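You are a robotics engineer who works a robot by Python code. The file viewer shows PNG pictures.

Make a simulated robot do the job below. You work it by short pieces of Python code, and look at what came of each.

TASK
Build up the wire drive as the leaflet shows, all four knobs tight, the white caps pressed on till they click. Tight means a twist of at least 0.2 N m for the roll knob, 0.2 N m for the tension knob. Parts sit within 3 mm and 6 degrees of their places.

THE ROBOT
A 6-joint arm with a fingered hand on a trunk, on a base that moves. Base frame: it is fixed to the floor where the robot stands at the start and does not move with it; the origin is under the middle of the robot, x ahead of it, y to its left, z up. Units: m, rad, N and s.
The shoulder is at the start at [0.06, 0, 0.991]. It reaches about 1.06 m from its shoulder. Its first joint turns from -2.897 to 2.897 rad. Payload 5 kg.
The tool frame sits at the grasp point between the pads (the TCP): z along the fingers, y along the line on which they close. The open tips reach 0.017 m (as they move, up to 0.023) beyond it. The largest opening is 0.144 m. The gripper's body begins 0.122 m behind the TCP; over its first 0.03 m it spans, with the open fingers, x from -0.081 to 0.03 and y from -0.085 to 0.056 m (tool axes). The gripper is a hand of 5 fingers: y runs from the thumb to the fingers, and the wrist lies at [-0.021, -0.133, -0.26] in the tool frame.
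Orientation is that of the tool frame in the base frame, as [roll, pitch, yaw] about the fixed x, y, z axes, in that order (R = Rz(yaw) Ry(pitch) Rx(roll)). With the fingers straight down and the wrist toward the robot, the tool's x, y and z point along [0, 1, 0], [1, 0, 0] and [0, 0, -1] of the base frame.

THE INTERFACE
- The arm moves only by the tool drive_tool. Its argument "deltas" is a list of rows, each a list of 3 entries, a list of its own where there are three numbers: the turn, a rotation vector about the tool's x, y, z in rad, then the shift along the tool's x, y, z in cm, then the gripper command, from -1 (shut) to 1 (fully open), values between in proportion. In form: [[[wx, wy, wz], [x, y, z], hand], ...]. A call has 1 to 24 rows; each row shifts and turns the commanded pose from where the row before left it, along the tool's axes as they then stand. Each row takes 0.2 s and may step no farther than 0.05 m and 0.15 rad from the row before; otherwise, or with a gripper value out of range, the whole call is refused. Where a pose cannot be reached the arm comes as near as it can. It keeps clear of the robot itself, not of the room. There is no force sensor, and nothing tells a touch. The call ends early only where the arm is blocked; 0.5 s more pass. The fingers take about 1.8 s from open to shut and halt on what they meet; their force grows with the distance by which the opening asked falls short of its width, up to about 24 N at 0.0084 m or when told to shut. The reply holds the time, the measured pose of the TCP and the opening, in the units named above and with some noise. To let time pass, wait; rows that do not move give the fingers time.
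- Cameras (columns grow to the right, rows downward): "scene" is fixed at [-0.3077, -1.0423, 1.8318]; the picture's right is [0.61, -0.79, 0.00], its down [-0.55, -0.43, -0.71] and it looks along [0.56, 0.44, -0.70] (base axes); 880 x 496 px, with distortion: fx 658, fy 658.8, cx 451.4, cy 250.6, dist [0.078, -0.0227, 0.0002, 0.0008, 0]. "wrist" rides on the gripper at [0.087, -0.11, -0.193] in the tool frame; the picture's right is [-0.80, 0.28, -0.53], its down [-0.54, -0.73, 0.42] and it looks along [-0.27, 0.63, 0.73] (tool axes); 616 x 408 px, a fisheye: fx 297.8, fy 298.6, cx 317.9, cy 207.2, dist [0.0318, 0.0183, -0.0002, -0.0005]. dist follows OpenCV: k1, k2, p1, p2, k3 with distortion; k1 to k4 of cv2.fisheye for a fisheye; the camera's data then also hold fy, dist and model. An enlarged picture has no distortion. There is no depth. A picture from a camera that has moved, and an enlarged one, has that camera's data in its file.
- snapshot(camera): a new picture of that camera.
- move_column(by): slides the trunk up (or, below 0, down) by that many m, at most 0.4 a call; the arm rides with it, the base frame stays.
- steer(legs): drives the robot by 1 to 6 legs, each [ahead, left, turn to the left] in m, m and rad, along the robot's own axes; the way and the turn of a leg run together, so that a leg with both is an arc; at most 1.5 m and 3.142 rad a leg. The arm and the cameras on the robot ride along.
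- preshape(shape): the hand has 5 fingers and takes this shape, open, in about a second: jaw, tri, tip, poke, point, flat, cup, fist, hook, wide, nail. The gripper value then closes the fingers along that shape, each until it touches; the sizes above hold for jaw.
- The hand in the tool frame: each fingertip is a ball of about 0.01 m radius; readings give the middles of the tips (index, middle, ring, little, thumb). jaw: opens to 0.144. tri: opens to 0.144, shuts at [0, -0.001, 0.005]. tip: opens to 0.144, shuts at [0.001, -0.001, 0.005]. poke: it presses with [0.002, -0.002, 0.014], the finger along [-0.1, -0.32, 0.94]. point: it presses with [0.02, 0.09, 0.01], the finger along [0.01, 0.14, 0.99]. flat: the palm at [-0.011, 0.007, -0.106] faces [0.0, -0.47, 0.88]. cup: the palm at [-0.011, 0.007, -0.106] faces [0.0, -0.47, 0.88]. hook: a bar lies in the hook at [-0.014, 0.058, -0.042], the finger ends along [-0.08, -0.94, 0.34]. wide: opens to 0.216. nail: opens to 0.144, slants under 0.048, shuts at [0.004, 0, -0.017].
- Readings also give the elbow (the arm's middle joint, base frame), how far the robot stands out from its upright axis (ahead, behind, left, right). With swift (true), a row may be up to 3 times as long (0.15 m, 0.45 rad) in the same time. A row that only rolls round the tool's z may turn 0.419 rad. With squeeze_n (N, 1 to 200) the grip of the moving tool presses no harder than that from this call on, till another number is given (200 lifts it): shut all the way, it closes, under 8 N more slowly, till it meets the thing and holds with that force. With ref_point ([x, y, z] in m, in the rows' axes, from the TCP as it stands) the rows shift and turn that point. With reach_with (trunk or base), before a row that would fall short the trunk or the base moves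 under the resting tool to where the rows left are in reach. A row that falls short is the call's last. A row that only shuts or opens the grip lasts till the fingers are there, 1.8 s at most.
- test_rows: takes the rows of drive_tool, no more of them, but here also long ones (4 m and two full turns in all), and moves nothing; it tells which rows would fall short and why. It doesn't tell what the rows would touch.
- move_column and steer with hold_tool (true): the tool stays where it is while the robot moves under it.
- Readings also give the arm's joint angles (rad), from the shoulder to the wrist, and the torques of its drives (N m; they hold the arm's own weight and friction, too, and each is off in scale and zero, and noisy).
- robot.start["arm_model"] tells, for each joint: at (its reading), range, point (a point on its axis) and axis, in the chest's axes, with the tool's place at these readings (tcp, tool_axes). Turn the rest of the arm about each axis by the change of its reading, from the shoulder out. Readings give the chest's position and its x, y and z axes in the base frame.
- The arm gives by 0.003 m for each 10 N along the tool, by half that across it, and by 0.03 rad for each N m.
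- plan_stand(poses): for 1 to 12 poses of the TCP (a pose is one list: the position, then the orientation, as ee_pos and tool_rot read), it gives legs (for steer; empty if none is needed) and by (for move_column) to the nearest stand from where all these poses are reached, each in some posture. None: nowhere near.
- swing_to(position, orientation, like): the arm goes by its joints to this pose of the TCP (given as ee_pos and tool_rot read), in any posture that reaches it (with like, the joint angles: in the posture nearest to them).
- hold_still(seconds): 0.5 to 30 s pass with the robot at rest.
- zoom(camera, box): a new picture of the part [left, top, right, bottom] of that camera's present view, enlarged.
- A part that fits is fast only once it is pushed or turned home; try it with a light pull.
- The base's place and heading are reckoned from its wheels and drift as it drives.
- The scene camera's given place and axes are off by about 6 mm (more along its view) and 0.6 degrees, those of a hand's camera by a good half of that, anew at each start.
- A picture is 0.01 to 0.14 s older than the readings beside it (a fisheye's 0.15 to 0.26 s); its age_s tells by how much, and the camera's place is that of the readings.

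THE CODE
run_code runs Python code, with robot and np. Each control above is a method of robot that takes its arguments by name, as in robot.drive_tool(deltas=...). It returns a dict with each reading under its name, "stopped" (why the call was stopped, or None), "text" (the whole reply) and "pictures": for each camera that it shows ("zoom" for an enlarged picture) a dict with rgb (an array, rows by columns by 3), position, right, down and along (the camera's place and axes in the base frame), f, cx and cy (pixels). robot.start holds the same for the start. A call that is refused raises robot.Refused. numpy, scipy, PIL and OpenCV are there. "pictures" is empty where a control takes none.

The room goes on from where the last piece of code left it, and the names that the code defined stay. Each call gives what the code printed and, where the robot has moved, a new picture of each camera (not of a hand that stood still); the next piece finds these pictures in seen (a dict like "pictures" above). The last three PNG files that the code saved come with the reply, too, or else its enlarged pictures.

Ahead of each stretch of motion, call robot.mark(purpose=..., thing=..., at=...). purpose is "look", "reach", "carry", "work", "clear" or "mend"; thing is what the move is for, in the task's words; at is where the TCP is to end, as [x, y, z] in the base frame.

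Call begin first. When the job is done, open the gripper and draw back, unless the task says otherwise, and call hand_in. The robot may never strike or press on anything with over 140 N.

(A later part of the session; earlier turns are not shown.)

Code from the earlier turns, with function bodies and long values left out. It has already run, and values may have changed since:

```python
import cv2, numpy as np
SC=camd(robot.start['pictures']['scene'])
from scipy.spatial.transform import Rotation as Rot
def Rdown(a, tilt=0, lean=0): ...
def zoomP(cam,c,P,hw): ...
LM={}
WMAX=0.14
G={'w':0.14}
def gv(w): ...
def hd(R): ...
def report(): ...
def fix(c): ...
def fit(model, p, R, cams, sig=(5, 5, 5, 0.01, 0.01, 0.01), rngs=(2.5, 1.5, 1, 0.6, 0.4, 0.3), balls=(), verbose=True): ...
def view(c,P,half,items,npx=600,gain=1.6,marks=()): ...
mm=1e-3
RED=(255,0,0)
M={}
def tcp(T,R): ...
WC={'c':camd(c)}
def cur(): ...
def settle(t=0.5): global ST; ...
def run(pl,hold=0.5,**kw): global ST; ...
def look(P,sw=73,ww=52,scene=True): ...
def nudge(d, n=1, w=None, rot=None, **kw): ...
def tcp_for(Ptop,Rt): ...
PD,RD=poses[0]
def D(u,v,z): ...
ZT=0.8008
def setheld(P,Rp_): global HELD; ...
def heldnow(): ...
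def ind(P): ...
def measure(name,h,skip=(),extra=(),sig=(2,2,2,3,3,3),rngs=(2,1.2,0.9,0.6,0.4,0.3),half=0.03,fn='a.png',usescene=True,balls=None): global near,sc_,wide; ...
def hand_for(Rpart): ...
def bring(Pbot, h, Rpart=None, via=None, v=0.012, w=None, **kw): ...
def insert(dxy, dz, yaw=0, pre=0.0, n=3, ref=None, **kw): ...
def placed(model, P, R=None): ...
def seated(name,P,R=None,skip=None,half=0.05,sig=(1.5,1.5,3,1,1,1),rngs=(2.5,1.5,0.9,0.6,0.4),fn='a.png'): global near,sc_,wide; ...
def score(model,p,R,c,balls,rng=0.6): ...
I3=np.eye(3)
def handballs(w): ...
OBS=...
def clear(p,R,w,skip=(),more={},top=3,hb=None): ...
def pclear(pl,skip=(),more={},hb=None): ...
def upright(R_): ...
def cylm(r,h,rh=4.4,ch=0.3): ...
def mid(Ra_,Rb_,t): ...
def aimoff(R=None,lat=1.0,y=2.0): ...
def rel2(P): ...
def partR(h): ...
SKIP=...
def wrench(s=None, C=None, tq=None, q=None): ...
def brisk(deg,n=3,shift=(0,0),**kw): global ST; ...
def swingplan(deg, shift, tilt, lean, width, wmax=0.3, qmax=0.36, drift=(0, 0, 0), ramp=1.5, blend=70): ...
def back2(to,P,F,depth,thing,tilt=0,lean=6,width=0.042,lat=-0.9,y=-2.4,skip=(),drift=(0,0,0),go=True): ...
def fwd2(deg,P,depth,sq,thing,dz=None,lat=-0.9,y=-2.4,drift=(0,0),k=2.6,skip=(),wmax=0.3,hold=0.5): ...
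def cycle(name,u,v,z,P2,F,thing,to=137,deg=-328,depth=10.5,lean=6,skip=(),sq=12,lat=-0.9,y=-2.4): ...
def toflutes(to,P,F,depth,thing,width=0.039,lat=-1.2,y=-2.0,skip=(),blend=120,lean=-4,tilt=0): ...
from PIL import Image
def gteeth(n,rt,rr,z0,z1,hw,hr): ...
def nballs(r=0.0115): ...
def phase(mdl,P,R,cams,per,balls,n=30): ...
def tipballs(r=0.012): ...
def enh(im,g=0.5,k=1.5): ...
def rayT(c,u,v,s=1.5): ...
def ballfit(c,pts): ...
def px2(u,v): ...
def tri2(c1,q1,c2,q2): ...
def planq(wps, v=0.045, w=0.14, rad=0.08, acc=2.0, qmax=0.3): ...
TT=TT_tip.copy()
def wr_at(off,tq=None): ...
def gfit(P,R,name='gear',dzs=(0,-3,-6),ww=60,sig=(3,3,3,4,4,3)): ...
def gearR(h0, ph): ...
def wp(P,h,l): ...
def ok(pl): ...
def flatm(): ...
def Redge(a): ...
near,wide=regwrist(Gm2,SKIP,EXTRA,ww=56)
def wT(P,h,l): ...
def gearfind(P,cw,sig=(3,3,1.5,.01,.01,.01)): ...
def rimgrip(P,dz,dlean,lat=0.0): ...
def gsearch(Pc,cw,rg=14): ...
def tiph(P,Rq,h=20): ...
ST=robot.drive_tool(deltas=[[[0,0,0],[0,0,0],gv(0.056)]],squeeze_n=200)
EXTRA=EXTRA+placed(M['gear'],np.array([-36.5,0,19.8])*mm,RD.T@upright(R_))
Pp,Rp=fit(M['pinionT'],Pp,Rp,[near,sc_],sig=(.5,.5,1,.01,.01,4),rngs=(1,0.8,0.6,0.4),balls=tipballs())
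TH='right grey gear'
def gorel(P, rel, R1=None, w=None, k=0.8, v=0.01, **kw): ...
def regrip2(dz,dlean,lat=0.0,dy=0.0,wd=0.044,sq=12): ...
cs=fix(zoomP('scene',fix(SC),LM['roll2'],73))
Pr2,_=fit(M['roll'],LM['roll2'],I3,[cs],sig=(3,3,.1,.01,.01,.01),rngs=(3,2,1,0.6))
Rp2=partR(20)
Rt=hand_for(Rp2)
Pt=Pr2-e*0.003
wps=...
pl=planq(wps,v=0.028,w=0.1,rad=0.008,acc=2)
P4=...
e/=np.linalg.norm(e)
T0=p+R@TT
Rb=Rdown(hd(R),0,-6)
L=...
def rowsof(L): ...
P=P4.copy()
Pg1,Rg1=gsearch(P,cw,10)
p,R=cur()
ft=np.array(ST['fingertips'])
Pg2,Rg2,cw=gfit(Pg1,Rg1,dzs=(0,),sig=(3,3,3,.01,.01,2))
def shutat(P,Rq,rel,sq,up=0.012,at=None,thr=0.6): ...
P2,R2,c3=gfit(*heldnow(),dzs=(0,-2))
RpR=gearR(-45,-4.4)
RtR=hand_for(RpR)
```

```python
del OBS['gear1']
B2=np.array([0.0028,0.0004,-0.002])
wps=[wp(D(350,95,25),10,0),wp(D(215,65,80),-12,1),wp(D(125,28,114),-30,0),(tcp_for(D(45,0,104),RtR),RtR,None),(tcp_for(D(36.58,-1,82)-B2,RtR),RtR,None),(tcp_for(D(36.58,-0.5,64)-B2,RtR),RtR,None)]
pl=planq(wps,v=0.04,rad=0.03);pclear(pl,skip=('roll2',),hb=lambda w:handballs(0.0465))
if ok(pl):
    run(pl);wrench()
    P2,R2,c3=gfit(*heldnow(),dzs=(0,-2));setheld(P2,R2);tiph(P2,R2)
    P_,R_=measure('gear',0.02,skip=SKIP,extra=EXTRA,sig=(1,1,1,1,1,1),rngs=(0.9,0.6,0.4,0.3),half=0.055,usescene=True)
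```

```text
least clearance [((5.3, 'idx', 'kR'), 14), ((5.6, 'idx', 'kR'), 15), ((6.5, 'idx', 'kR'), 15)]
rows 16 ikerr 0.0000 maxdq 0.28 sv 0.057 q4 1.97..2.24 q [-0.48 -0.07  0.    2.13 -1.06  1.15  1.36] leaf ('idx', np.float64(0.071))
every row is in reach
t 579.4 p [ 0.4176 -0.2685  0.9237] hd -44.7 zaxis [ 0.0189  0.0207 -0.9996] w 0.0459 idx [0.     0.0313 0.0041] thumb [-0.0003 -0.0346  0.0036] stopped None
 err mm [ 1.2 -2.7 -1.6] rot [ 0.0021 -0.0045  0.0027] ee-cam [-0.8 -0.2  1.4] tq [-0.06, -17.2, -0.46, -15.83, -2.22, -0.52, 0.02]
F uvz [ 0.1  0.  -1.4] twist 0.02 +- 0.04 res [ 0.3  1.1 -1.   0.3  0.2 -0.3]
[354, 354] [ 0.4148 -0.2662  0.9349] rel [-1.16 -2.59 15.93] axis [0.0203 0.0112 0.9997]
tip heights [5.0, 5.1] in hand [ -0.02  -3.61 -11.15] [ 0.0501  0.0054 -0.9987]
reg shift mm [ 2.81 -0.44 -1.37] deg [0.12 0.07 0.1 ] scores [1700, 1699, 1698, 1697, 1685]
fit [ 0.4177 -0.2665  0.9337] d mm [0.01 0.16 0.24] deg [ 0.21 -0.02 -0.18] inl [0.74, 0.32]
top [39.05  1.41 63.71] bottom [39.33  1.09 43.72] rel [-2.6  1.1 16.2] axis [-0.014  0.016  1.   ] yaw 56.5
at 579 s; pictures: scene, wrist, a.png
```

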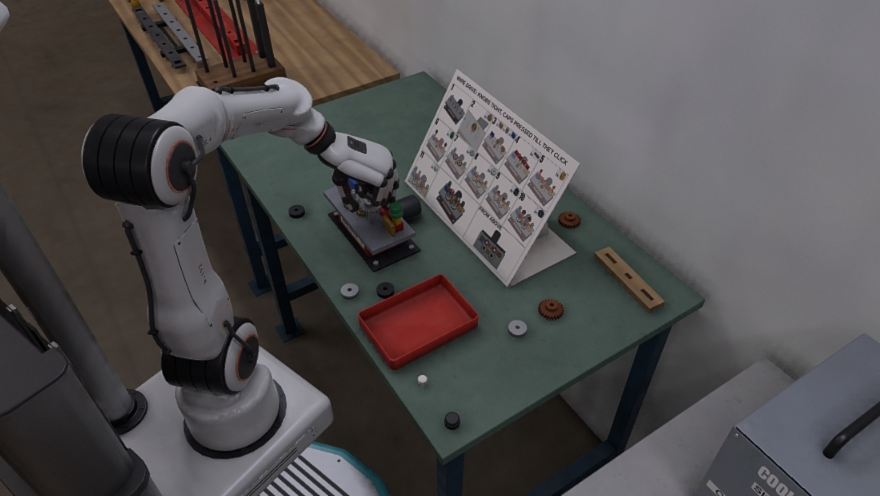

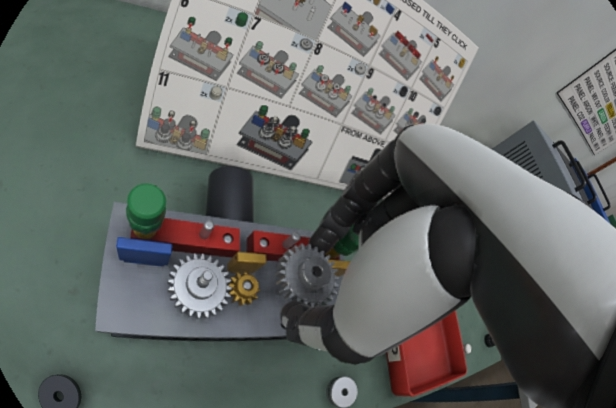

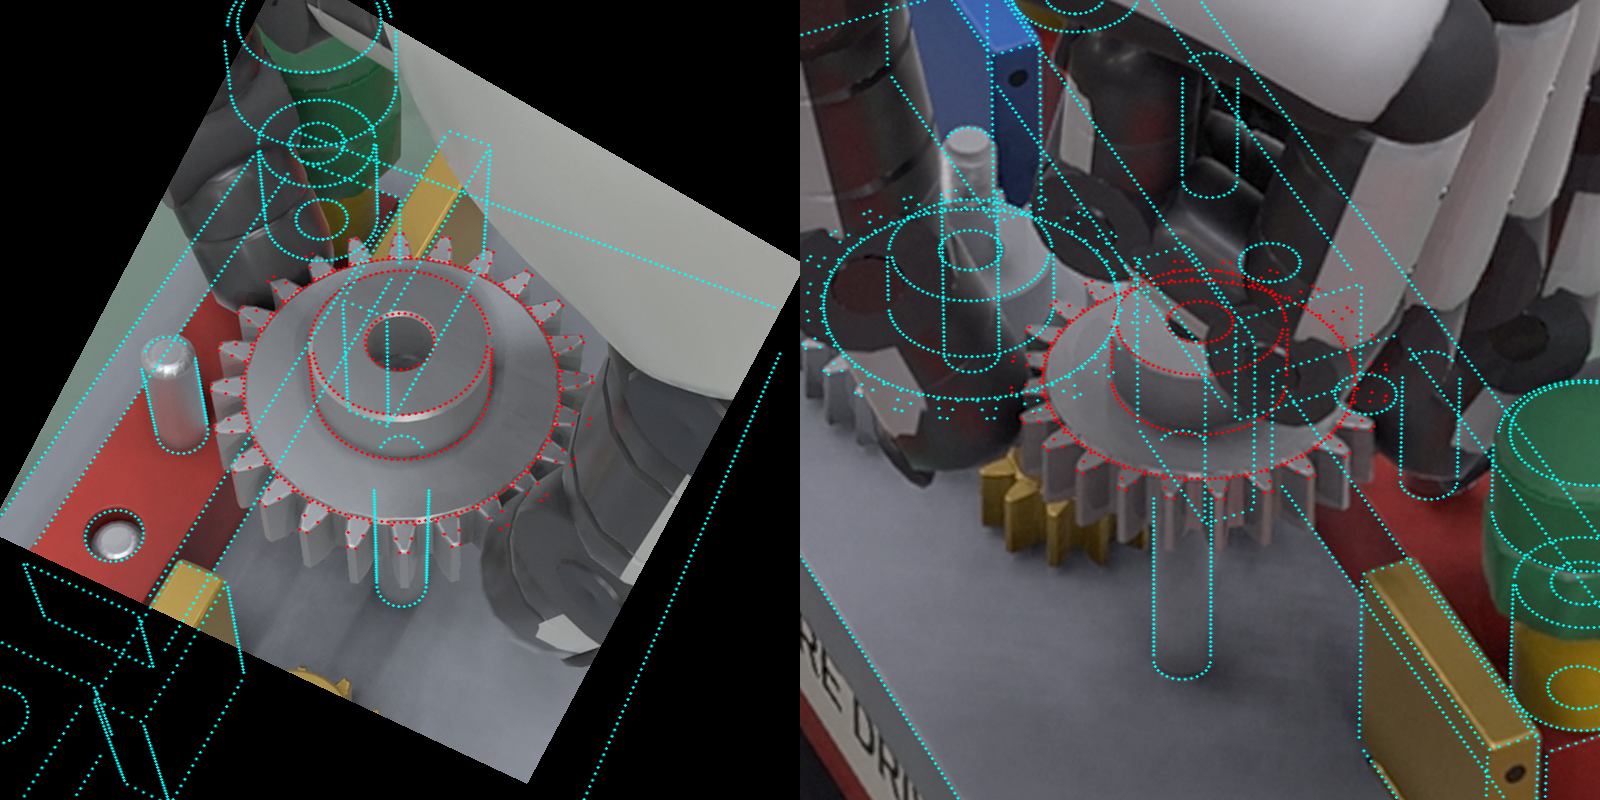

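```python
b=ind(P_-R_[:,2]*0.02);k=0.72;tgb=D(b[0]+k*(36.58-b[0]),b[1]+k*(0-b[1]),42)
Ru=Rot.from_rotvec(RD[:,2]*np.radians(-0.8)).as_matrix()@upright(R_)
bring(tgb,0.02,Rpart=Ru,v=0.004)
P_,R_=measure('gear',0.02,skip=SKIP,extra=EXTRA,sig=(1.5,1.5,1.5,1,1,1),rngs=(1.5,0.9,0.6,0.4,0.3),half=0.055,usescene=True)
cpn=fix(zoomP('wrist',wide and fix(WC['c']),D(0,0,10),52))
Pp,Rp=fit(M['pinionT'],Pp,Rp,[wide],sig=(.5,.5,1,.01,.01,4),rngs=(1,0.8,0.6,0.4),balls=tipballs());print('pinion phase',(hd(Rp)-hd(RD))%30)
```

```text
t 580.8 p [ 0.4171 -0.2653  0.9215] hd -45.4 zaxis [ 0.0368  0.0227 -0.9991] w 0.0459 idx [0.     0.0313 0.0041] thumb [-0.0003 -0.0346  0.0036] stopped None
 err mm [-3.   1.6  0.8] rot [-0.0077  0.0008 -0.0001] ee-cam [-1.9 -0.5  1.2] tq [0.4, -17.74, -0.58, -15.76, -2.22, -0.49, -0.04]
reg shift mm [ 2.5  -0.59 -2.1 ] deg [ 0.16  0.03 -0.01] scores [1672, 1672, 1671, 1669, 1668]
fit [ 0.4167 -0.2634  0.9309] d mm [0.   0.07 0.2 ] deg [0.11 0.03 0.03] inl [0.73, 0.31]
top [36.4  -0.51 60.88] bottom [36.47 -0.52 40.88] rel [-2.9  1.2 16.3] axis [-0.003  0.001  1.   ] yaw 55.7
fit [ 0.4283 -0.229   0.8897] d mm [ 0.19 -0.06 -0.22] deg [-0.   -0.    0.34] inl [0.47]
pinion phase 23.833954398016086
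at 581 s; pictures: scene, wrist, a.png
```

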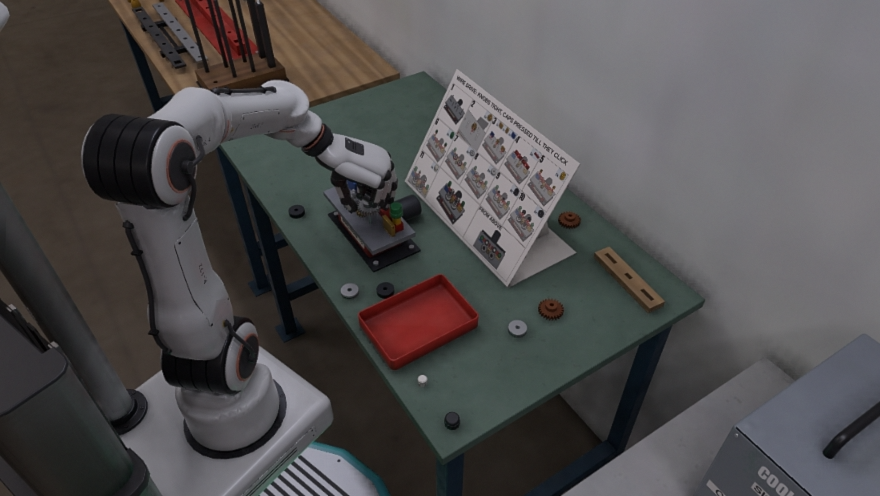

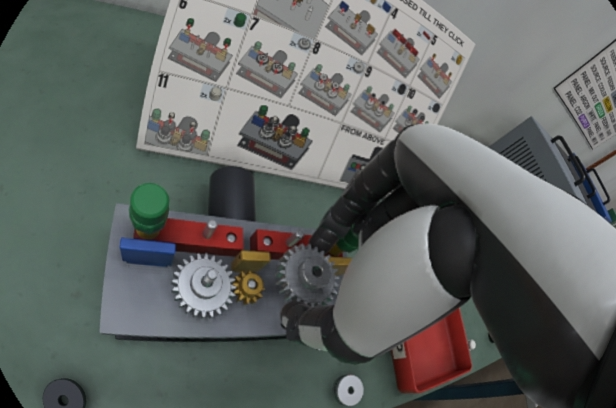

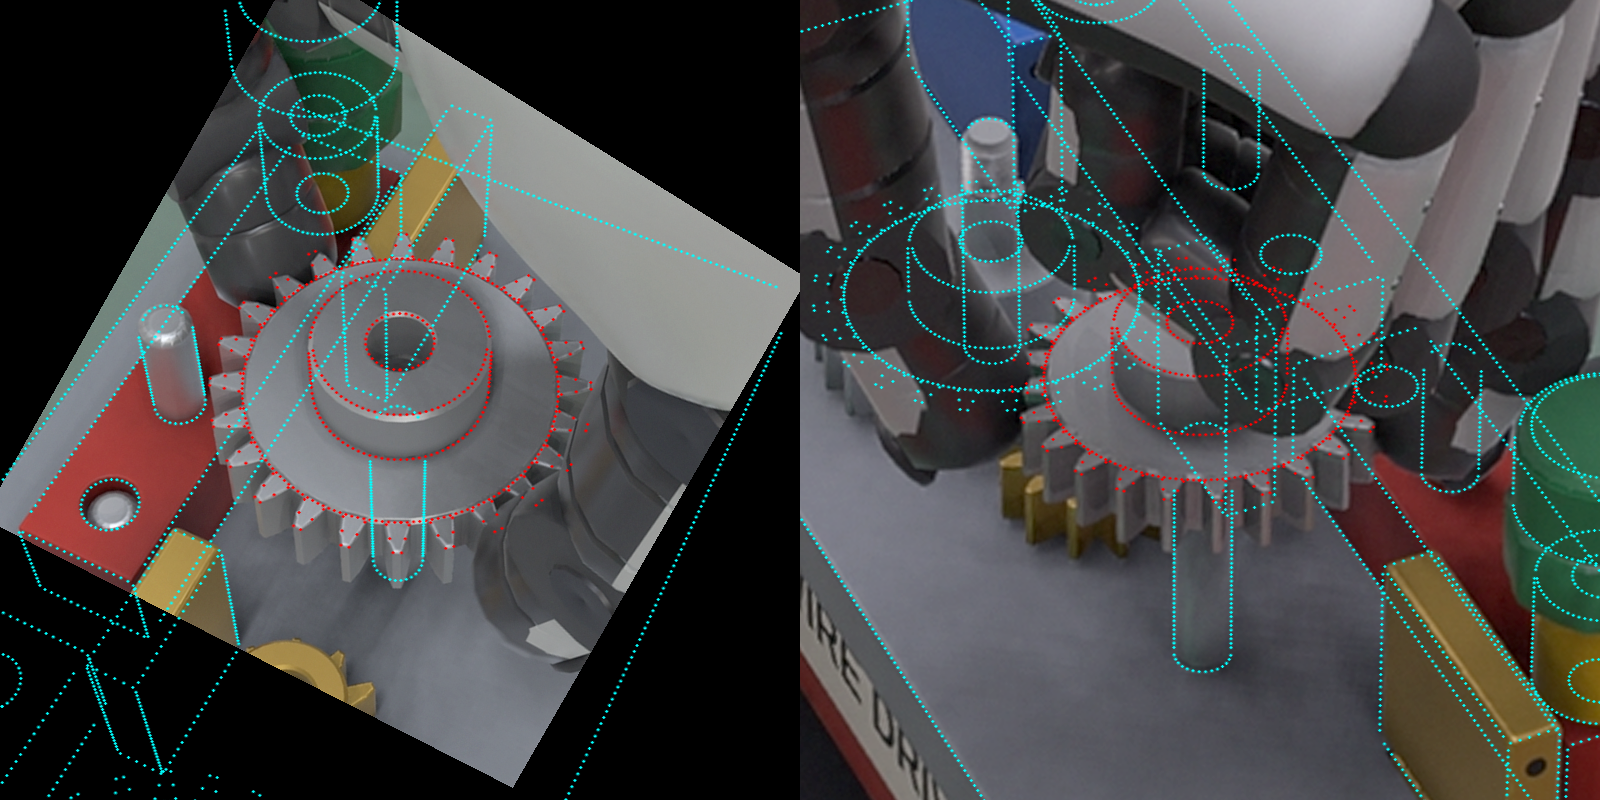

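```python
insert((0.1,0.8),13.6,n=4);wrench()
P_,R_=measure('gear',0.02,skip=SKIP,extra=EXTRA,sig=(1.5,1.5,2.5,1.5,1.5,1),rngs=(2.5,1.5,0.9,0.6,0.4,0.3),half=0.055,usescene=True);tiph(P_,R_)
```

```text
t 582.6 p [ 0.4183 -0.2661  0.9088] hd -45.5 zaxis [ 0.0371  0.0215 -0.9991] w 0.0459 idx [0.     0.0313 0.0041] thumb [-0.0003 -0.0346  0.0036] stopped None
 err mm [-2.   0.1  3.1] rot [-0.004  -0.0008 -0.0003] ee-cam [-0.8  1.4  0.1] tq [0.3, -17.98, -0.19, -15.2, -2.2, -0.41, -0.02]
F uvz [-0.2 -0.3 -0.9] twist -0.01 +- 0.04 res [ 1.1 -0.3 -0.7  1.  -0.3 -0.4]
reg shift mm [ 1.91  0.42 -2.11] deg [0.23 0.07 0.01] scores [1746, 1742, 1742, 1740, 1730]
fit [ 0.4173 -0.2632  0.9181] d mm [ 0.05 -0.11 -0.2 ] deg [-0.23  0.29  0.05] inl [0.77, 0.31]
top [36.08  0.08 48.04] bottom [36.26 -0.01 28.04] rel [-2.9  1.1 16.1] axis [-0.009  0.005  1.   ] yaw 55.7
tip heights [4.9, 4.7] in hand [  0.11  -3.65 -11.39] [ 0.0526  0.0102 -0.9986]
at 583 s; pictures: scene, wrist, a.png
```

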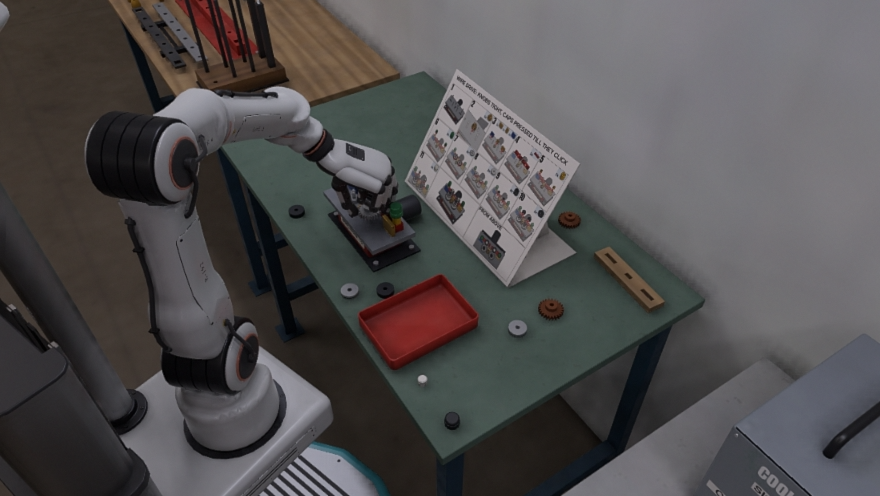

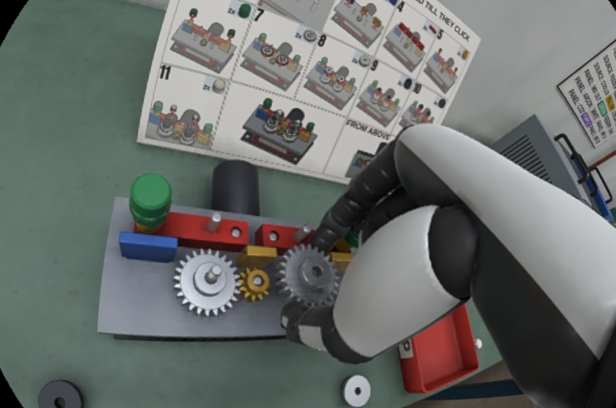

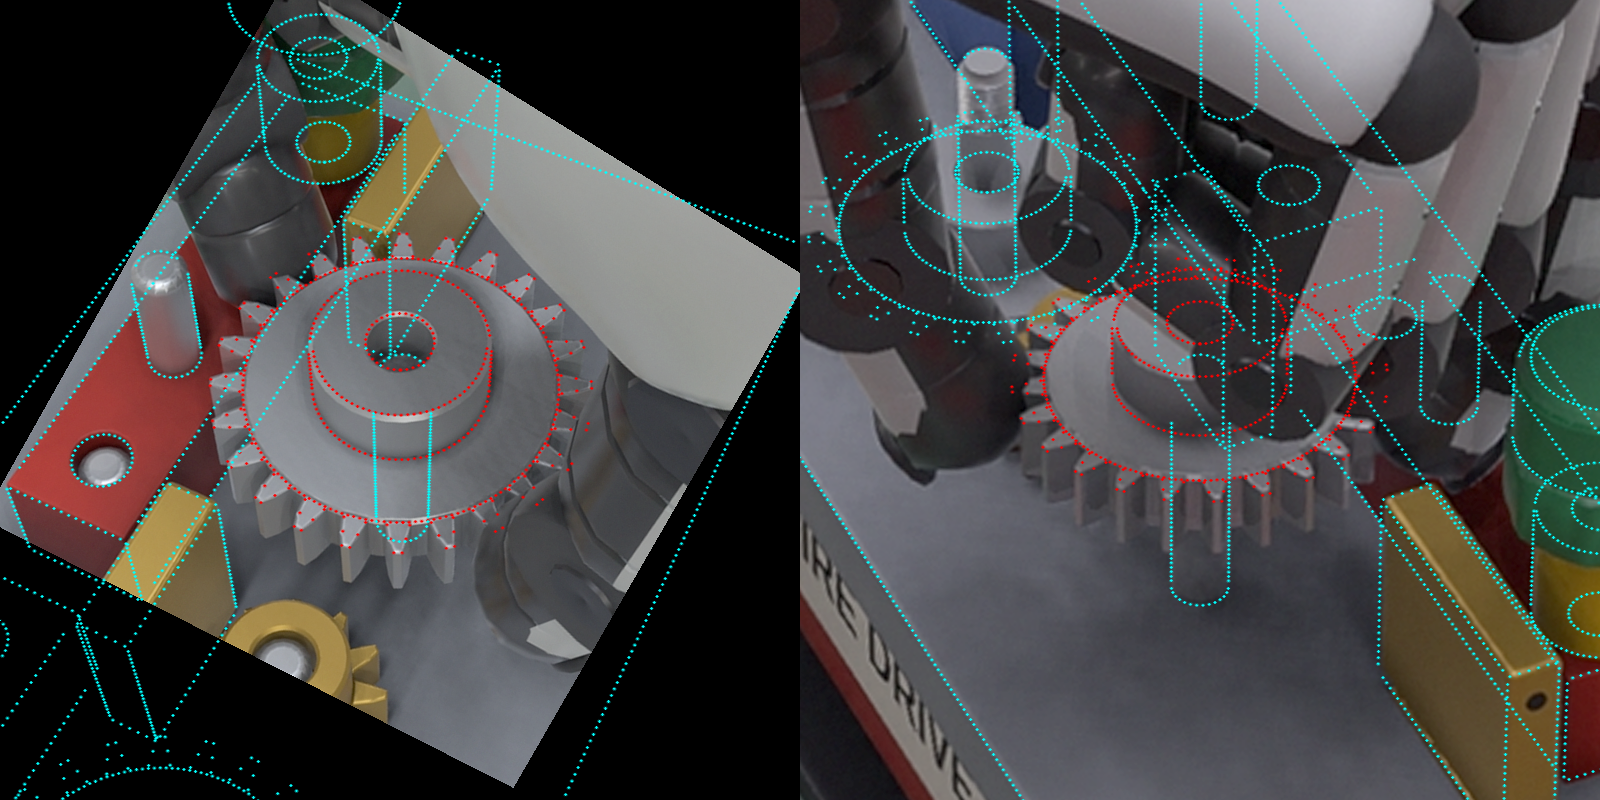

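```python
robot.mark(purpose='clear',thing=TH,at=list(map(float,D(36.58,0,90))))
ST=robot.drive_tool(deltas=[[[0,0,0],[0,0,0],gv(0.056)]],squeeze_n=200);G['w']=0.056;settle();report()
P_,R_=seated('gear',D(36.58,0,20),upright(R_),skip=SKIP,half=0.06,sig=(.7,.7,5,1,1,3),rngs=(2.5,1.5,0.9,0.6,0.4));print('yaw',(hd(R_)-hd(RD))%15)
```

```text
t 584.6 p [ 0.4183 -0.2662  0.9087] hd -45.5 zaxis [ 0.0371  0.0216 -0.9991] w 0.0574 idx [-0.0003  0.0389  0.0067] thumb [ 0.0004 -0.04    0.0038] stopped None
reg shift mm [ 1.9   0.42 -2.35] deg [ 0.23 -0.02  0.05] scores [1902, 1893, 1893, 1889, 1881]
fit [ 0.4165 -0.2637  0.8898] d mm [-0.53 -0.09 -0.26] deg [ 0.7  -0.37  0.74] inl [0.61, 0.4]
top at [36.83 -0.47 19.74] axis [ 0.014 -0.002  1.   ]
yaw 11.460094181347209
at 585 s; pictures: scene, wrist, a.png
```

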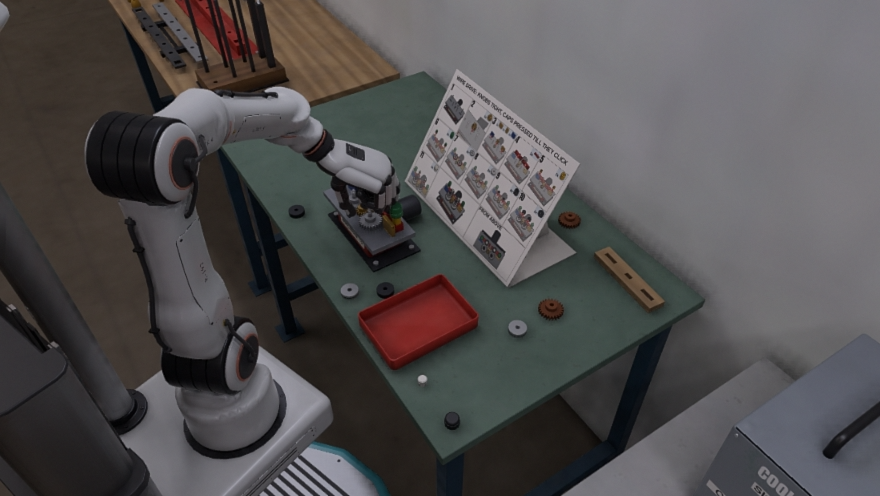

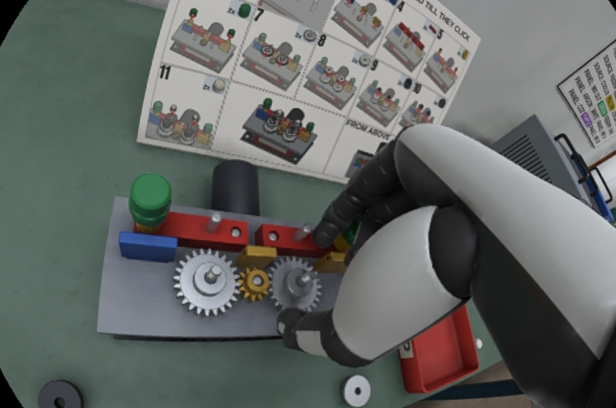

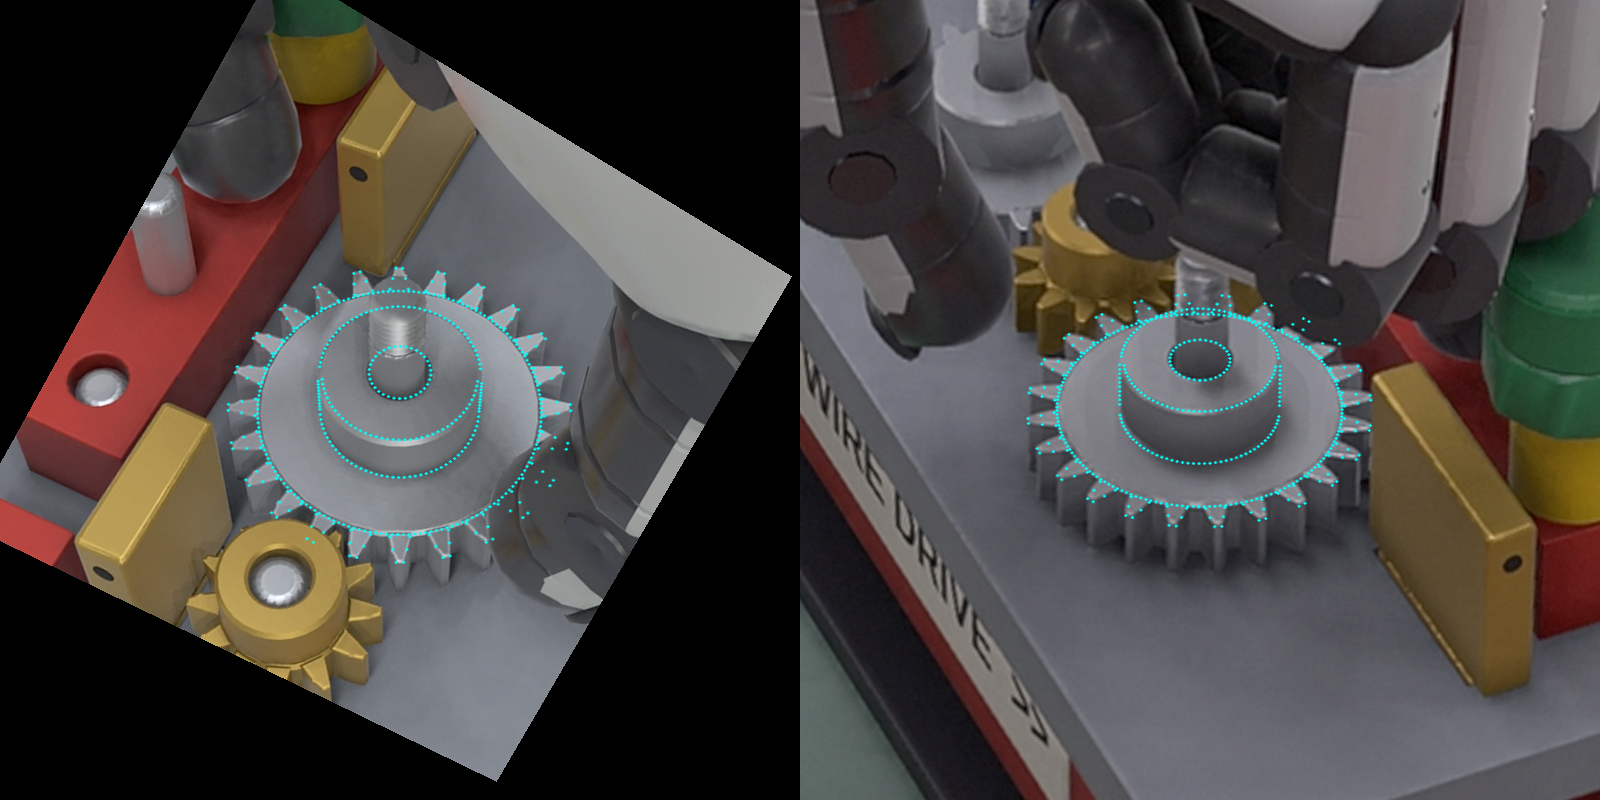

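```python
EXTRA=EXTRA+placed(M['gear'],np.array([36.7,-0.2,19.8])*mm,RD.T@upright(R_));OBS['geR']=('c',36.58,0,26,0,10);OBS['hubR']=('c',36.58,0,12,0,20)
cs=fix(zoomP('scene',fix(SC),LM['roll1'],73));Pr1,_=fit(M['roll'],LM['roll1'],I3,[cs],sig=(3,3,.1,.01,.01,.01),rngs=(3,2,1,0.6));print(ind(Pr1))
p,R=cur()
for h in (-45,-60,-75):
    Rq=Rdown(h,0,-1);tg=tcp(Pr1+[0,0,0.028],Rq)
    wps=[(p+[0,0,0.048],R,0.054),(tcp(D(85,-60,70),mid(R,Rq,0.5)),mid(R,Rq,0.5),0.05),(tg+[0,0,0.04],Rq,0.048),(tg,Rq,0.048),(tg-[0,0,0.028],Rq,0.048)]
    pl=planq(wps,v=0.035,rad=0.025);print(h);ok(pl);pclear(pl,skip=('roll1','table'))
Image.fromarray(view(cs,Pr1-[0,0,0.006],0.04,[(M['roll'],Pr1,I3,RED)],800)).save('a.png')
```

```text
fit [ 0.281  -0.3241  0.8124] d mm [-0.59 -0.88  0.01] deg [ 0. -0. -0.] inl [0.35]
[ 136.811  -110.0525  -57.6532]
-45
rows 10 ikerr 0.0631 maxdq 0.12 sv 0.098 q4 2.12..2.57 q [-0.54 -0.3   0.    2.57 -1.19  0.99  1.72] leaf ('tip', np.float64(0.175))
would fall short: row 8, 9 (row 8: joint 3 at its end (1 is at the shoulder); short by 0.029 m and 0.0 rad; no clear posture reaches the last pose from here; it does with the base -0.071 m ahead and 0.071 to the left; it does with the tool turned by 
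least clearance [((3.0, 'inail', 'kR'), 2), ((3.3, 'idx', 'apR'), 0), ((3.3, 'idx', 'apR'), 0)]
-60
rows 10 ikerr 0.0000 maxdq 0.11 sv 0.116 q4 2.12..2.56 q [-0.57 -0.18  0.    2.56 -1.14  1.16  1.86] leaf ('tip', np.float64(0.175))
every row is in reach
least clearance [((1.8, 'inail', 'kR'), 2), ((3.3, 'idx', 'apR'), 0), ((3.3, 'idx', 'apR'), 0)]
-75
rows 10 ikerr 0.0000 maxdq 0.12 sv 0.116 q4 2.12..2.46 q [-0.57 -0.08  0.    2.46 -1.08  1.31  1.95] leaf ('tip', np.float64(0.175))
every row is in reach
least clearance [((1.2, 'inail', 'kR'), 2), ((3.3, 'idx', 'apR'), 0), ((3.3, 'idx', 'apR'), 0)]
at 585 s; pictures: scene, wrist, a.png
```

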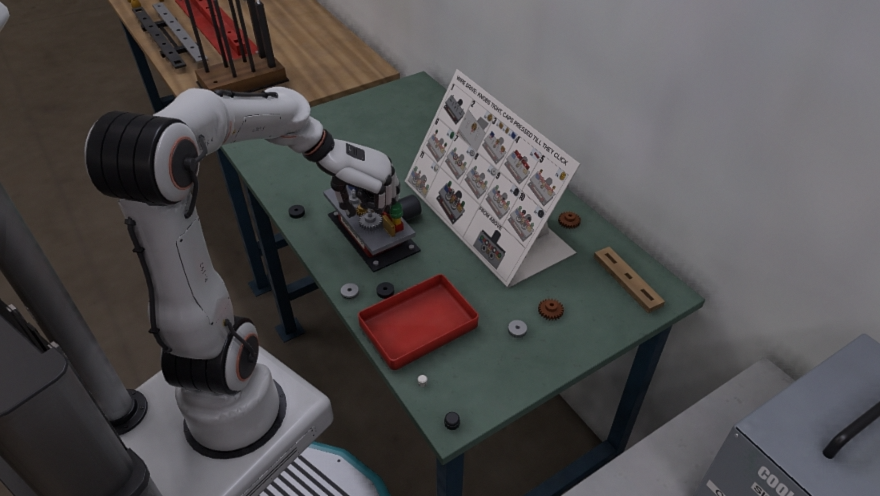

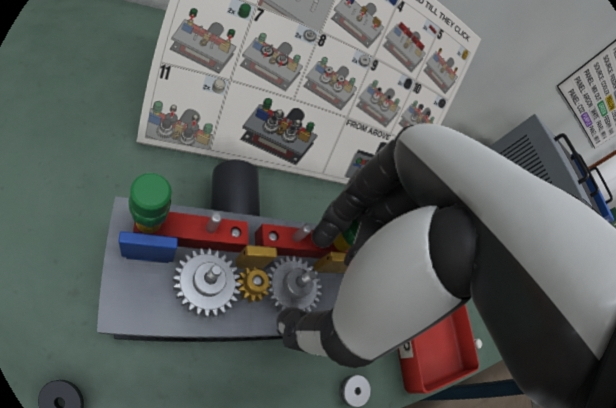

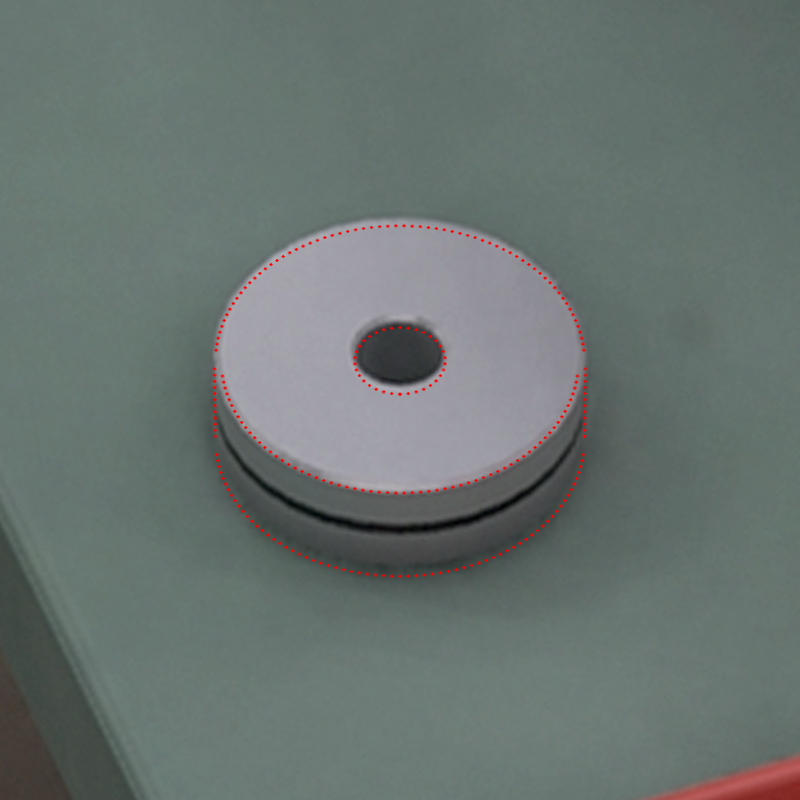

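```python
M['roll']=[('c',18.25*mm,-0.3*mm,'back'),('c',18.5*mm,-0.75*mm,'front'),('s',18.5*mm,-1*mm,-11*mm),('c',18.5*mm,-5.4*mm,'front'),('c',18.5*mm,-6.6*mm,'front'),('c',18.5*mm,-11.4*mm,'front'),('c',4.5*mm,-0.5*mm,'back'),('c',4.5*mm,-0.4*mm,'front')]
M['press']=[it for i,it in enumerate(M['roll']) if i not in (3,4)]
Pr1,_=fit(M['roll'],Pr1+[0.0006,0.0005,0],I3,[cs],sig=(3,3,.1,.01,.01,.01),rngs=(1,0.6,0.4,0.3));print(ind(Pr1))
TH='right silver roll';Rq=Rdown(-66,0,-1);tg=tcp(Pr1+aimoff(Rq)+[0,0,0.026],Rq)
robot.mark(purpose='reach',thing=TH,at=list(map(float,tg-[0,0,0.027])))
wps=[(p+RD@np.array([-2,-2,32])*mm,R,0.054),(p+RD@np.array([0,-35,50])*mm,R,0.052),(tcp(D(110,-95,45),mid(R,Rq,0.7)),mid(R,Rq,0.7),0.05),(tg+[0,0,0.035],Rq,0.048),(tg,Rq,0.048)]
pl=planq(wps,v=0.03,rad=0.02);pclear(pl,skip=('roll1','table'))
if ok(pl):
    run(pl)
    cw=look(Pr1-[0,0,0.005],ww=52,scene=False)[0]
    Pr,Rr=fit(M['roll'],Pr1,I3,[cw],sig=(4,4,2,.01,.01,.01),rngs=(5,3,2,1.2,0.8,0.5,0.3),balls=tipballs());print(rel2(Pr))
    Image.fromarray(view(cw,Pr-[0,0,0.006],0.04,[(M['roll'],Pr,Rr,RED)],800)).save('a.png')
```

```text
fit [ 0.2818 -0.3231  0.8124] d mm [ 0.18  0.49 -0.  ] deg [-0.  0.  0.] inl [0.7]
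[ 135.6228 -109.619   -57.657 ]
least clearance [((2.9, 'idx', 'apR'), 0), ((3.1, 'idx', 'apR'), 0), ((4.6, 'idx', 'apR'), 1)]
rows 11 ikerr 0.0000 maxdq 0.09 sv 0.116 q4 2.13..2.49 q [-0.57 -0.19  0.    2.49 -1.11  1.3   1.8 ] leaf ('tip', np.float64(0.174))
every row is in reach
t 587.6 p [ 0.282  -0.3236  0.8434] hd -66.0 zaxis [ 0.0082 -0.0199 -0.9998] w 0.0512 idx [-0.0004  0.0347  0.0053] thumb [ 0.0005 -0.0362  0.0042] stopped None
 err mm [-1.3  2.   0.1] rot [-0.004  -0.0011 -0.0002] ee-cam [-1.7 -0.4 -0.5] tq [-0.06, -11.0, -0.77, -11.61, -1.99, 0.46, 0.01]
fit [ 0.2813 -0.3229  0.8134] d mm [-0.46  0.18  0.95] deg [-0.  0. -0.] inl [0.72]
[ -1.01  -0.   -25.17]
at 588 s; pictures: scene, wrist, a.png
```

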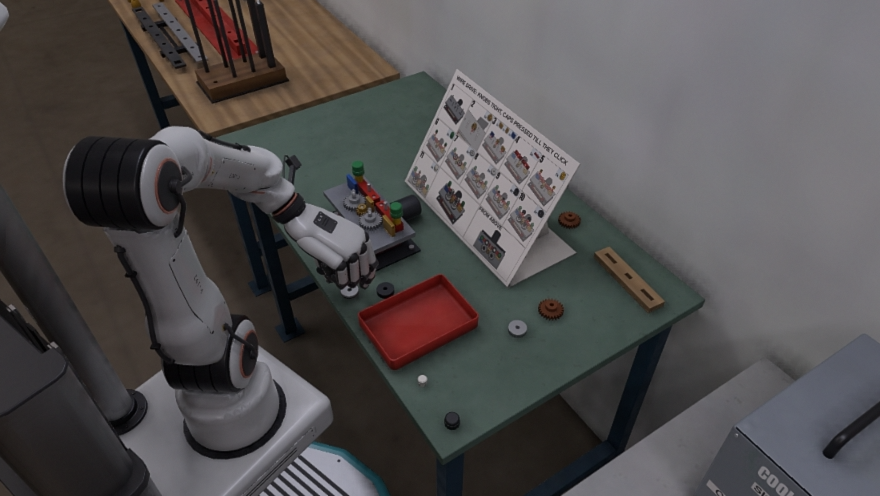

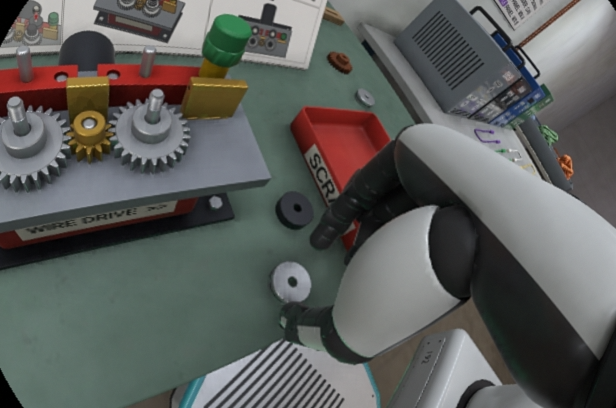

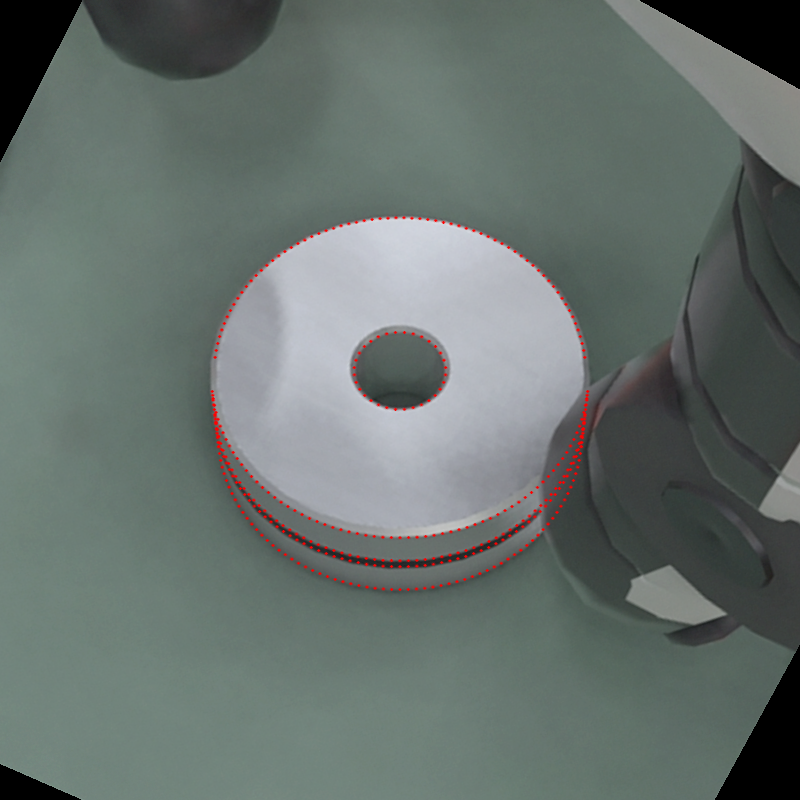

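```python
def rollm(r,groove=True):
    L=[('c',(r-0.3)*mm,-0.3*mm,'back'),('c',r*mm,-0.8*mm,'front'),('s',r*mm,-1*mm,-11*mm),('c',r*mm,-11.3*mm,'front'),('c',4.5*mm,-0.5*mm,'back'),('c',4.6*mm,-0.3*mm,'front')]
    return L+([('c',r*mm,-5.45*mm,'front'),('c',r*mm,-6.55*mm,'front')] if groove else [])
for r in (18.5,18.7,18.85,19.0):
    Pq,_=fit(rollm(r),Pr,I3,[cw],sig=(4,4,5,.01,.01,.01),rngs=(0.8,0.5,0.3,0.3),balls=tipballs(),verbose=False);Ps,_=fit(rollm(r),Pr1,I3,[cs],sig=(3,3,.1,.01,.01,.01),rngs=(0.6,0.4,0.3),verbose=False);print(r,Pq,round(score(rollm(r),Pq,I3,cw,tipballs())),round(score(rollm(r),Ps,I3,cs,[])))
M['roll']=rollm(18.7);M['press']=rollm(18.7,False)
Pr,Rr=fit(M['roll'],Pr,I3,[cw],sig=(4,4,2,.01,.01,.01),rngs=(0.8,0.5,0.3),balls=tipballs())
gorel(Pr,(-0.8,-1.5,1.2),w=0.042);wrench()
for y in (-0.032,0,0.032): print(y,wr_at([0,y,0.014]))
def rfit(P,Rq,name='roll',sig=(3,3,3,4,4,.01),dzs=(0,)):
    c2=look(P-[0,0,0.005],ww=52,scene=False)[0];res=[]
    for dz in dzs:
        Pq,Rq_=fit(M[name],P+[0,0,dz*mm],Rq,[c2],sig=sig,rngs=(2.5,1.5,1.0,0.6,0.4,0.3),balls=tipballs(),verbose=False);res.append((score(M[name],Pq,Rq_,c2,tipballs()),Pq,Rq_))
    _,P_,R_=max(res,key=lambda r:r[0]);print([round(r[0]) for r in res],P_,'rel',rel2(P_),'axis',R_[:,2]);tiph(P_,R_,12);return P_,R_,c2
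Pr,Rr,cw=rfit(Pr,I3,sig=(3,3,2,.01,.01,.01))
Image.fromarray(view(cw,Pr-[0,0,0.006],0.05,[(M['roll'],Pr,Rr,RED)],800)).save('a.png')
```

```text
18.5 [ 0.2813 -0.3227  0.8137] 273 284
18.7 [ 0.281  -0.324   0.8116] 274 245
18.85 [ 0.2808 -0.3249  0.8101] 275 216
19.0 [ 0.2806 -0.3258  0.8086] 271 197
fit [ 0.281  -0.3239  0.8118] d mm [-0.29 -0.99 -1.59] deg [0. 0. 0.] inl [0.72]
t 589.4 p [ 0.2791 -0.3276  0.819 ] hd -66.1 zaxis [ 0.0083 -0.0183 -0.9998] w 0.0415 idx [0.0004 0.0315 0.0057] thumb [ 0.0007 -0.032   0.0044] stopped None
 err mm [-3.  -2.   3.6] rot [ 0.0016 -0.0001 -0.002 ] ee-cam [ 0.9  0.2 -0.9] tq [0.13, -10.05, -0.57, -9.98, -1.18, 0.53, -0.2]
F uvz [0.1 1.  4.4] twist -0.07 +- 0.04 res [ 2.3  0.3 -1.9  1.2 -0.4 -0.9]
-0.032 (array([0.4, 1.3, 4.2]), 15.3)
0 (array([0.2, 0.9, 4.4]), 14.0)
0.032 (array([0.1, 0.5, 4.5]), 14.0)
[252] [ 0.279  -0.324   0.8134] rel [ 0.6  -2.39 -0.8 ] axis [-0. -0.  1.]
tip heights [12.6, 12.6] in hand [ 1.3  -3.41  5.56] [ 0.0001  0.0201 -0.9998]
at 589 s; pictures: scene, wrist, a.png
```

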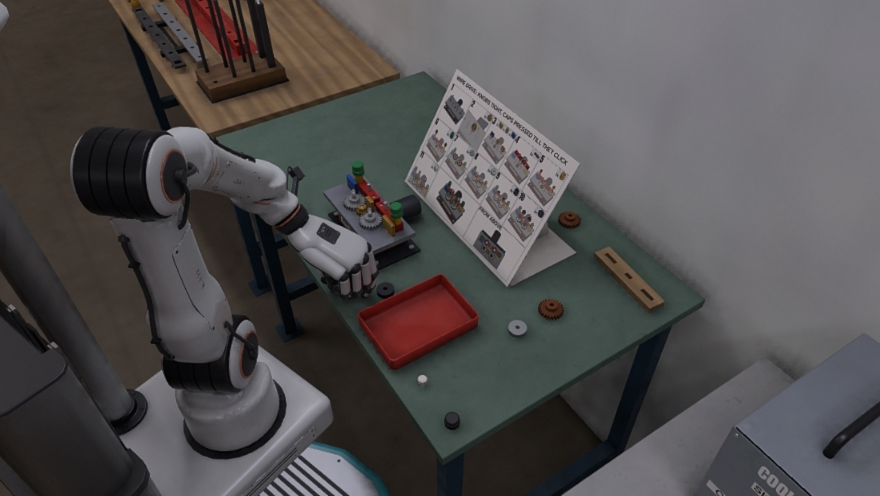

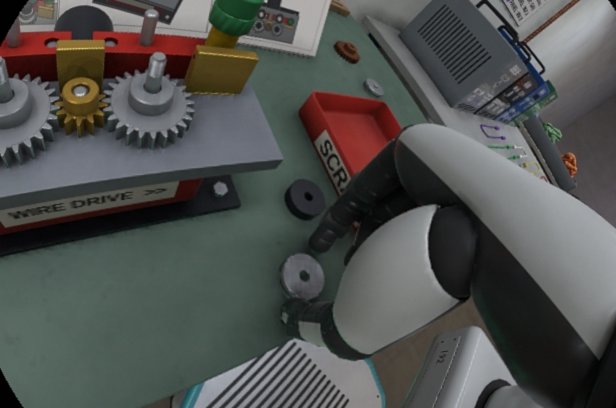

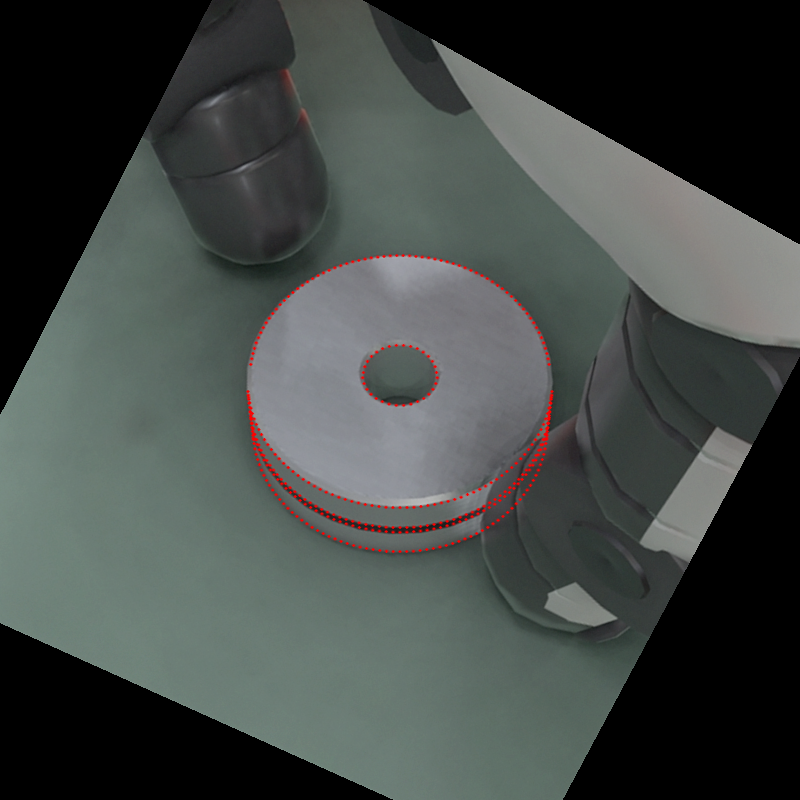

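```python
M['roll']=rollm(18.55);M['press']=rollm(18.55,False)
Pr,Rr=fit(M['roll'],Pr,I3,[cw],sig=(4,4,4,.01,.01,.01),rngs=(0.8,0.5,0.3),balls=tipballs());print(rel2(Pr));tiph(Pr,Rr,12)
p,R=cur();e=np.r_[R[:2,1],0];e/=np.linalg.norm(e);la=np.array([-e[1],e[0],0]);dd=rel2(Pr)-np.array([-0.8,-1.8,0]);d=(la*dd[0]+e*dd[1])*mm+[0,0,-0.0008];print(dd)
run(dict(rows=[[[0,0,0],(100*R.T@d).tolist(),gv(G['w'])],[[0,0,0],[0,0,0],-1]],P=[p+d],R=[R],w=0),squeeze_n=8);wrench()
P1,R1,c1=rfit(Pr,I3,sig=(3,3,3,1,1,.01));setheld(P1,R1)
robot.mark(purpose='carry',thing=TH,at=list(map(float,D(36.58,0,36))))
nudge([0,0,0.009],2);wrench()
P2,R2,c2=rfit(*heldnow(),dzs=(0,-3,-6))
Image.fromarray(np.hstack([view(c1,P1-[0,0,0.006],0.045,[(M['roll'],P1,R1,RED)],800),view(c2,P2-[0,0,0.006],0.045,[(M['roll'],P2,R2,RED)],800)])).save('a.png')
```

```text
fit [ 0.2792 -0.323   0.8149] d mm [0.24 1.01 1.53] deg [ 0. -0.  0.] inl [0.66]
[ 1.23 -3.21  0.73]
tip heights [11.0, 11.1] in hand [ 1.93 -4.2   4.01] [ 0.0001  0.0201 -0.9998]
[ 2.03 -1.41  0.73]
t 591.5 p [ 0.2812 -0.3233  0.8184] hd -66.0 zaxis [ 0.0065 -0.0125 -0.9999] w 0.0265 idx [-0.0001  0.0216  0.0065] thumb [-0.0011 -0.0288  0.0037] stopped None
 err mm [0.8 2.1 0.2] rot [0.0058 0.0017 0.0017] ee-cam [ 0.2 -1.1 -0.6] tq [0.64, -8.99, -0.49, -8.78, -1.7, 0.7, -0.04]
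F uvz [-1.9 -2.   6.9] twist -0.01 +- 0.04 res [-0.7  1.1 -0.  -0.3  0.3  0.2]
[122] [ 0.2789 -0.3219  0.8143] rel [-2.27 -1.33  0.69] axis [-0.0017 -0.0004  1.    ]
tip heights [9.9, 12.0] in hand [-1.57 -2.32  4.09] [-0.0008  0.0138 -0.9999]
t 593.0 p [ 0.2815 -0.3243  0.8242] hd -66.1 zaxis [ 0.0079 -0.0219 -0.9997] w 0.0259 idx [-0.0001  0.0216  0.0065] thumb [-0.0011 -0.0288  0.0037] stopped None
 err mm [ 0.3 -0.9 -3.1] rot [-0.0094 -0.0014 -0.0012] ee-cam [-0.8  1.7  1.4] tq [-0.09, -11.3, -0.8, -11.5, -1.92, 0.67, 0.07]
F uvz [ 0.2 -0.2 -0.2] twist 0.06 +- 0.04 res [-0.3  0.7 -0.1 -0.1  0.2  0.1]
[149, 234, 232] [ 0.28   -0.3194  0.8198] rel [-0.16 -4.14  0.37] axis [ 0.0023 -0.      1.    ]
tip heights [10.5, 12.1] in hand [ 0.54 -5.13  4.33] [ 0.0005  0.0242 -0.9997]
at 593 s; pictures: scene, wrist, a.png
```

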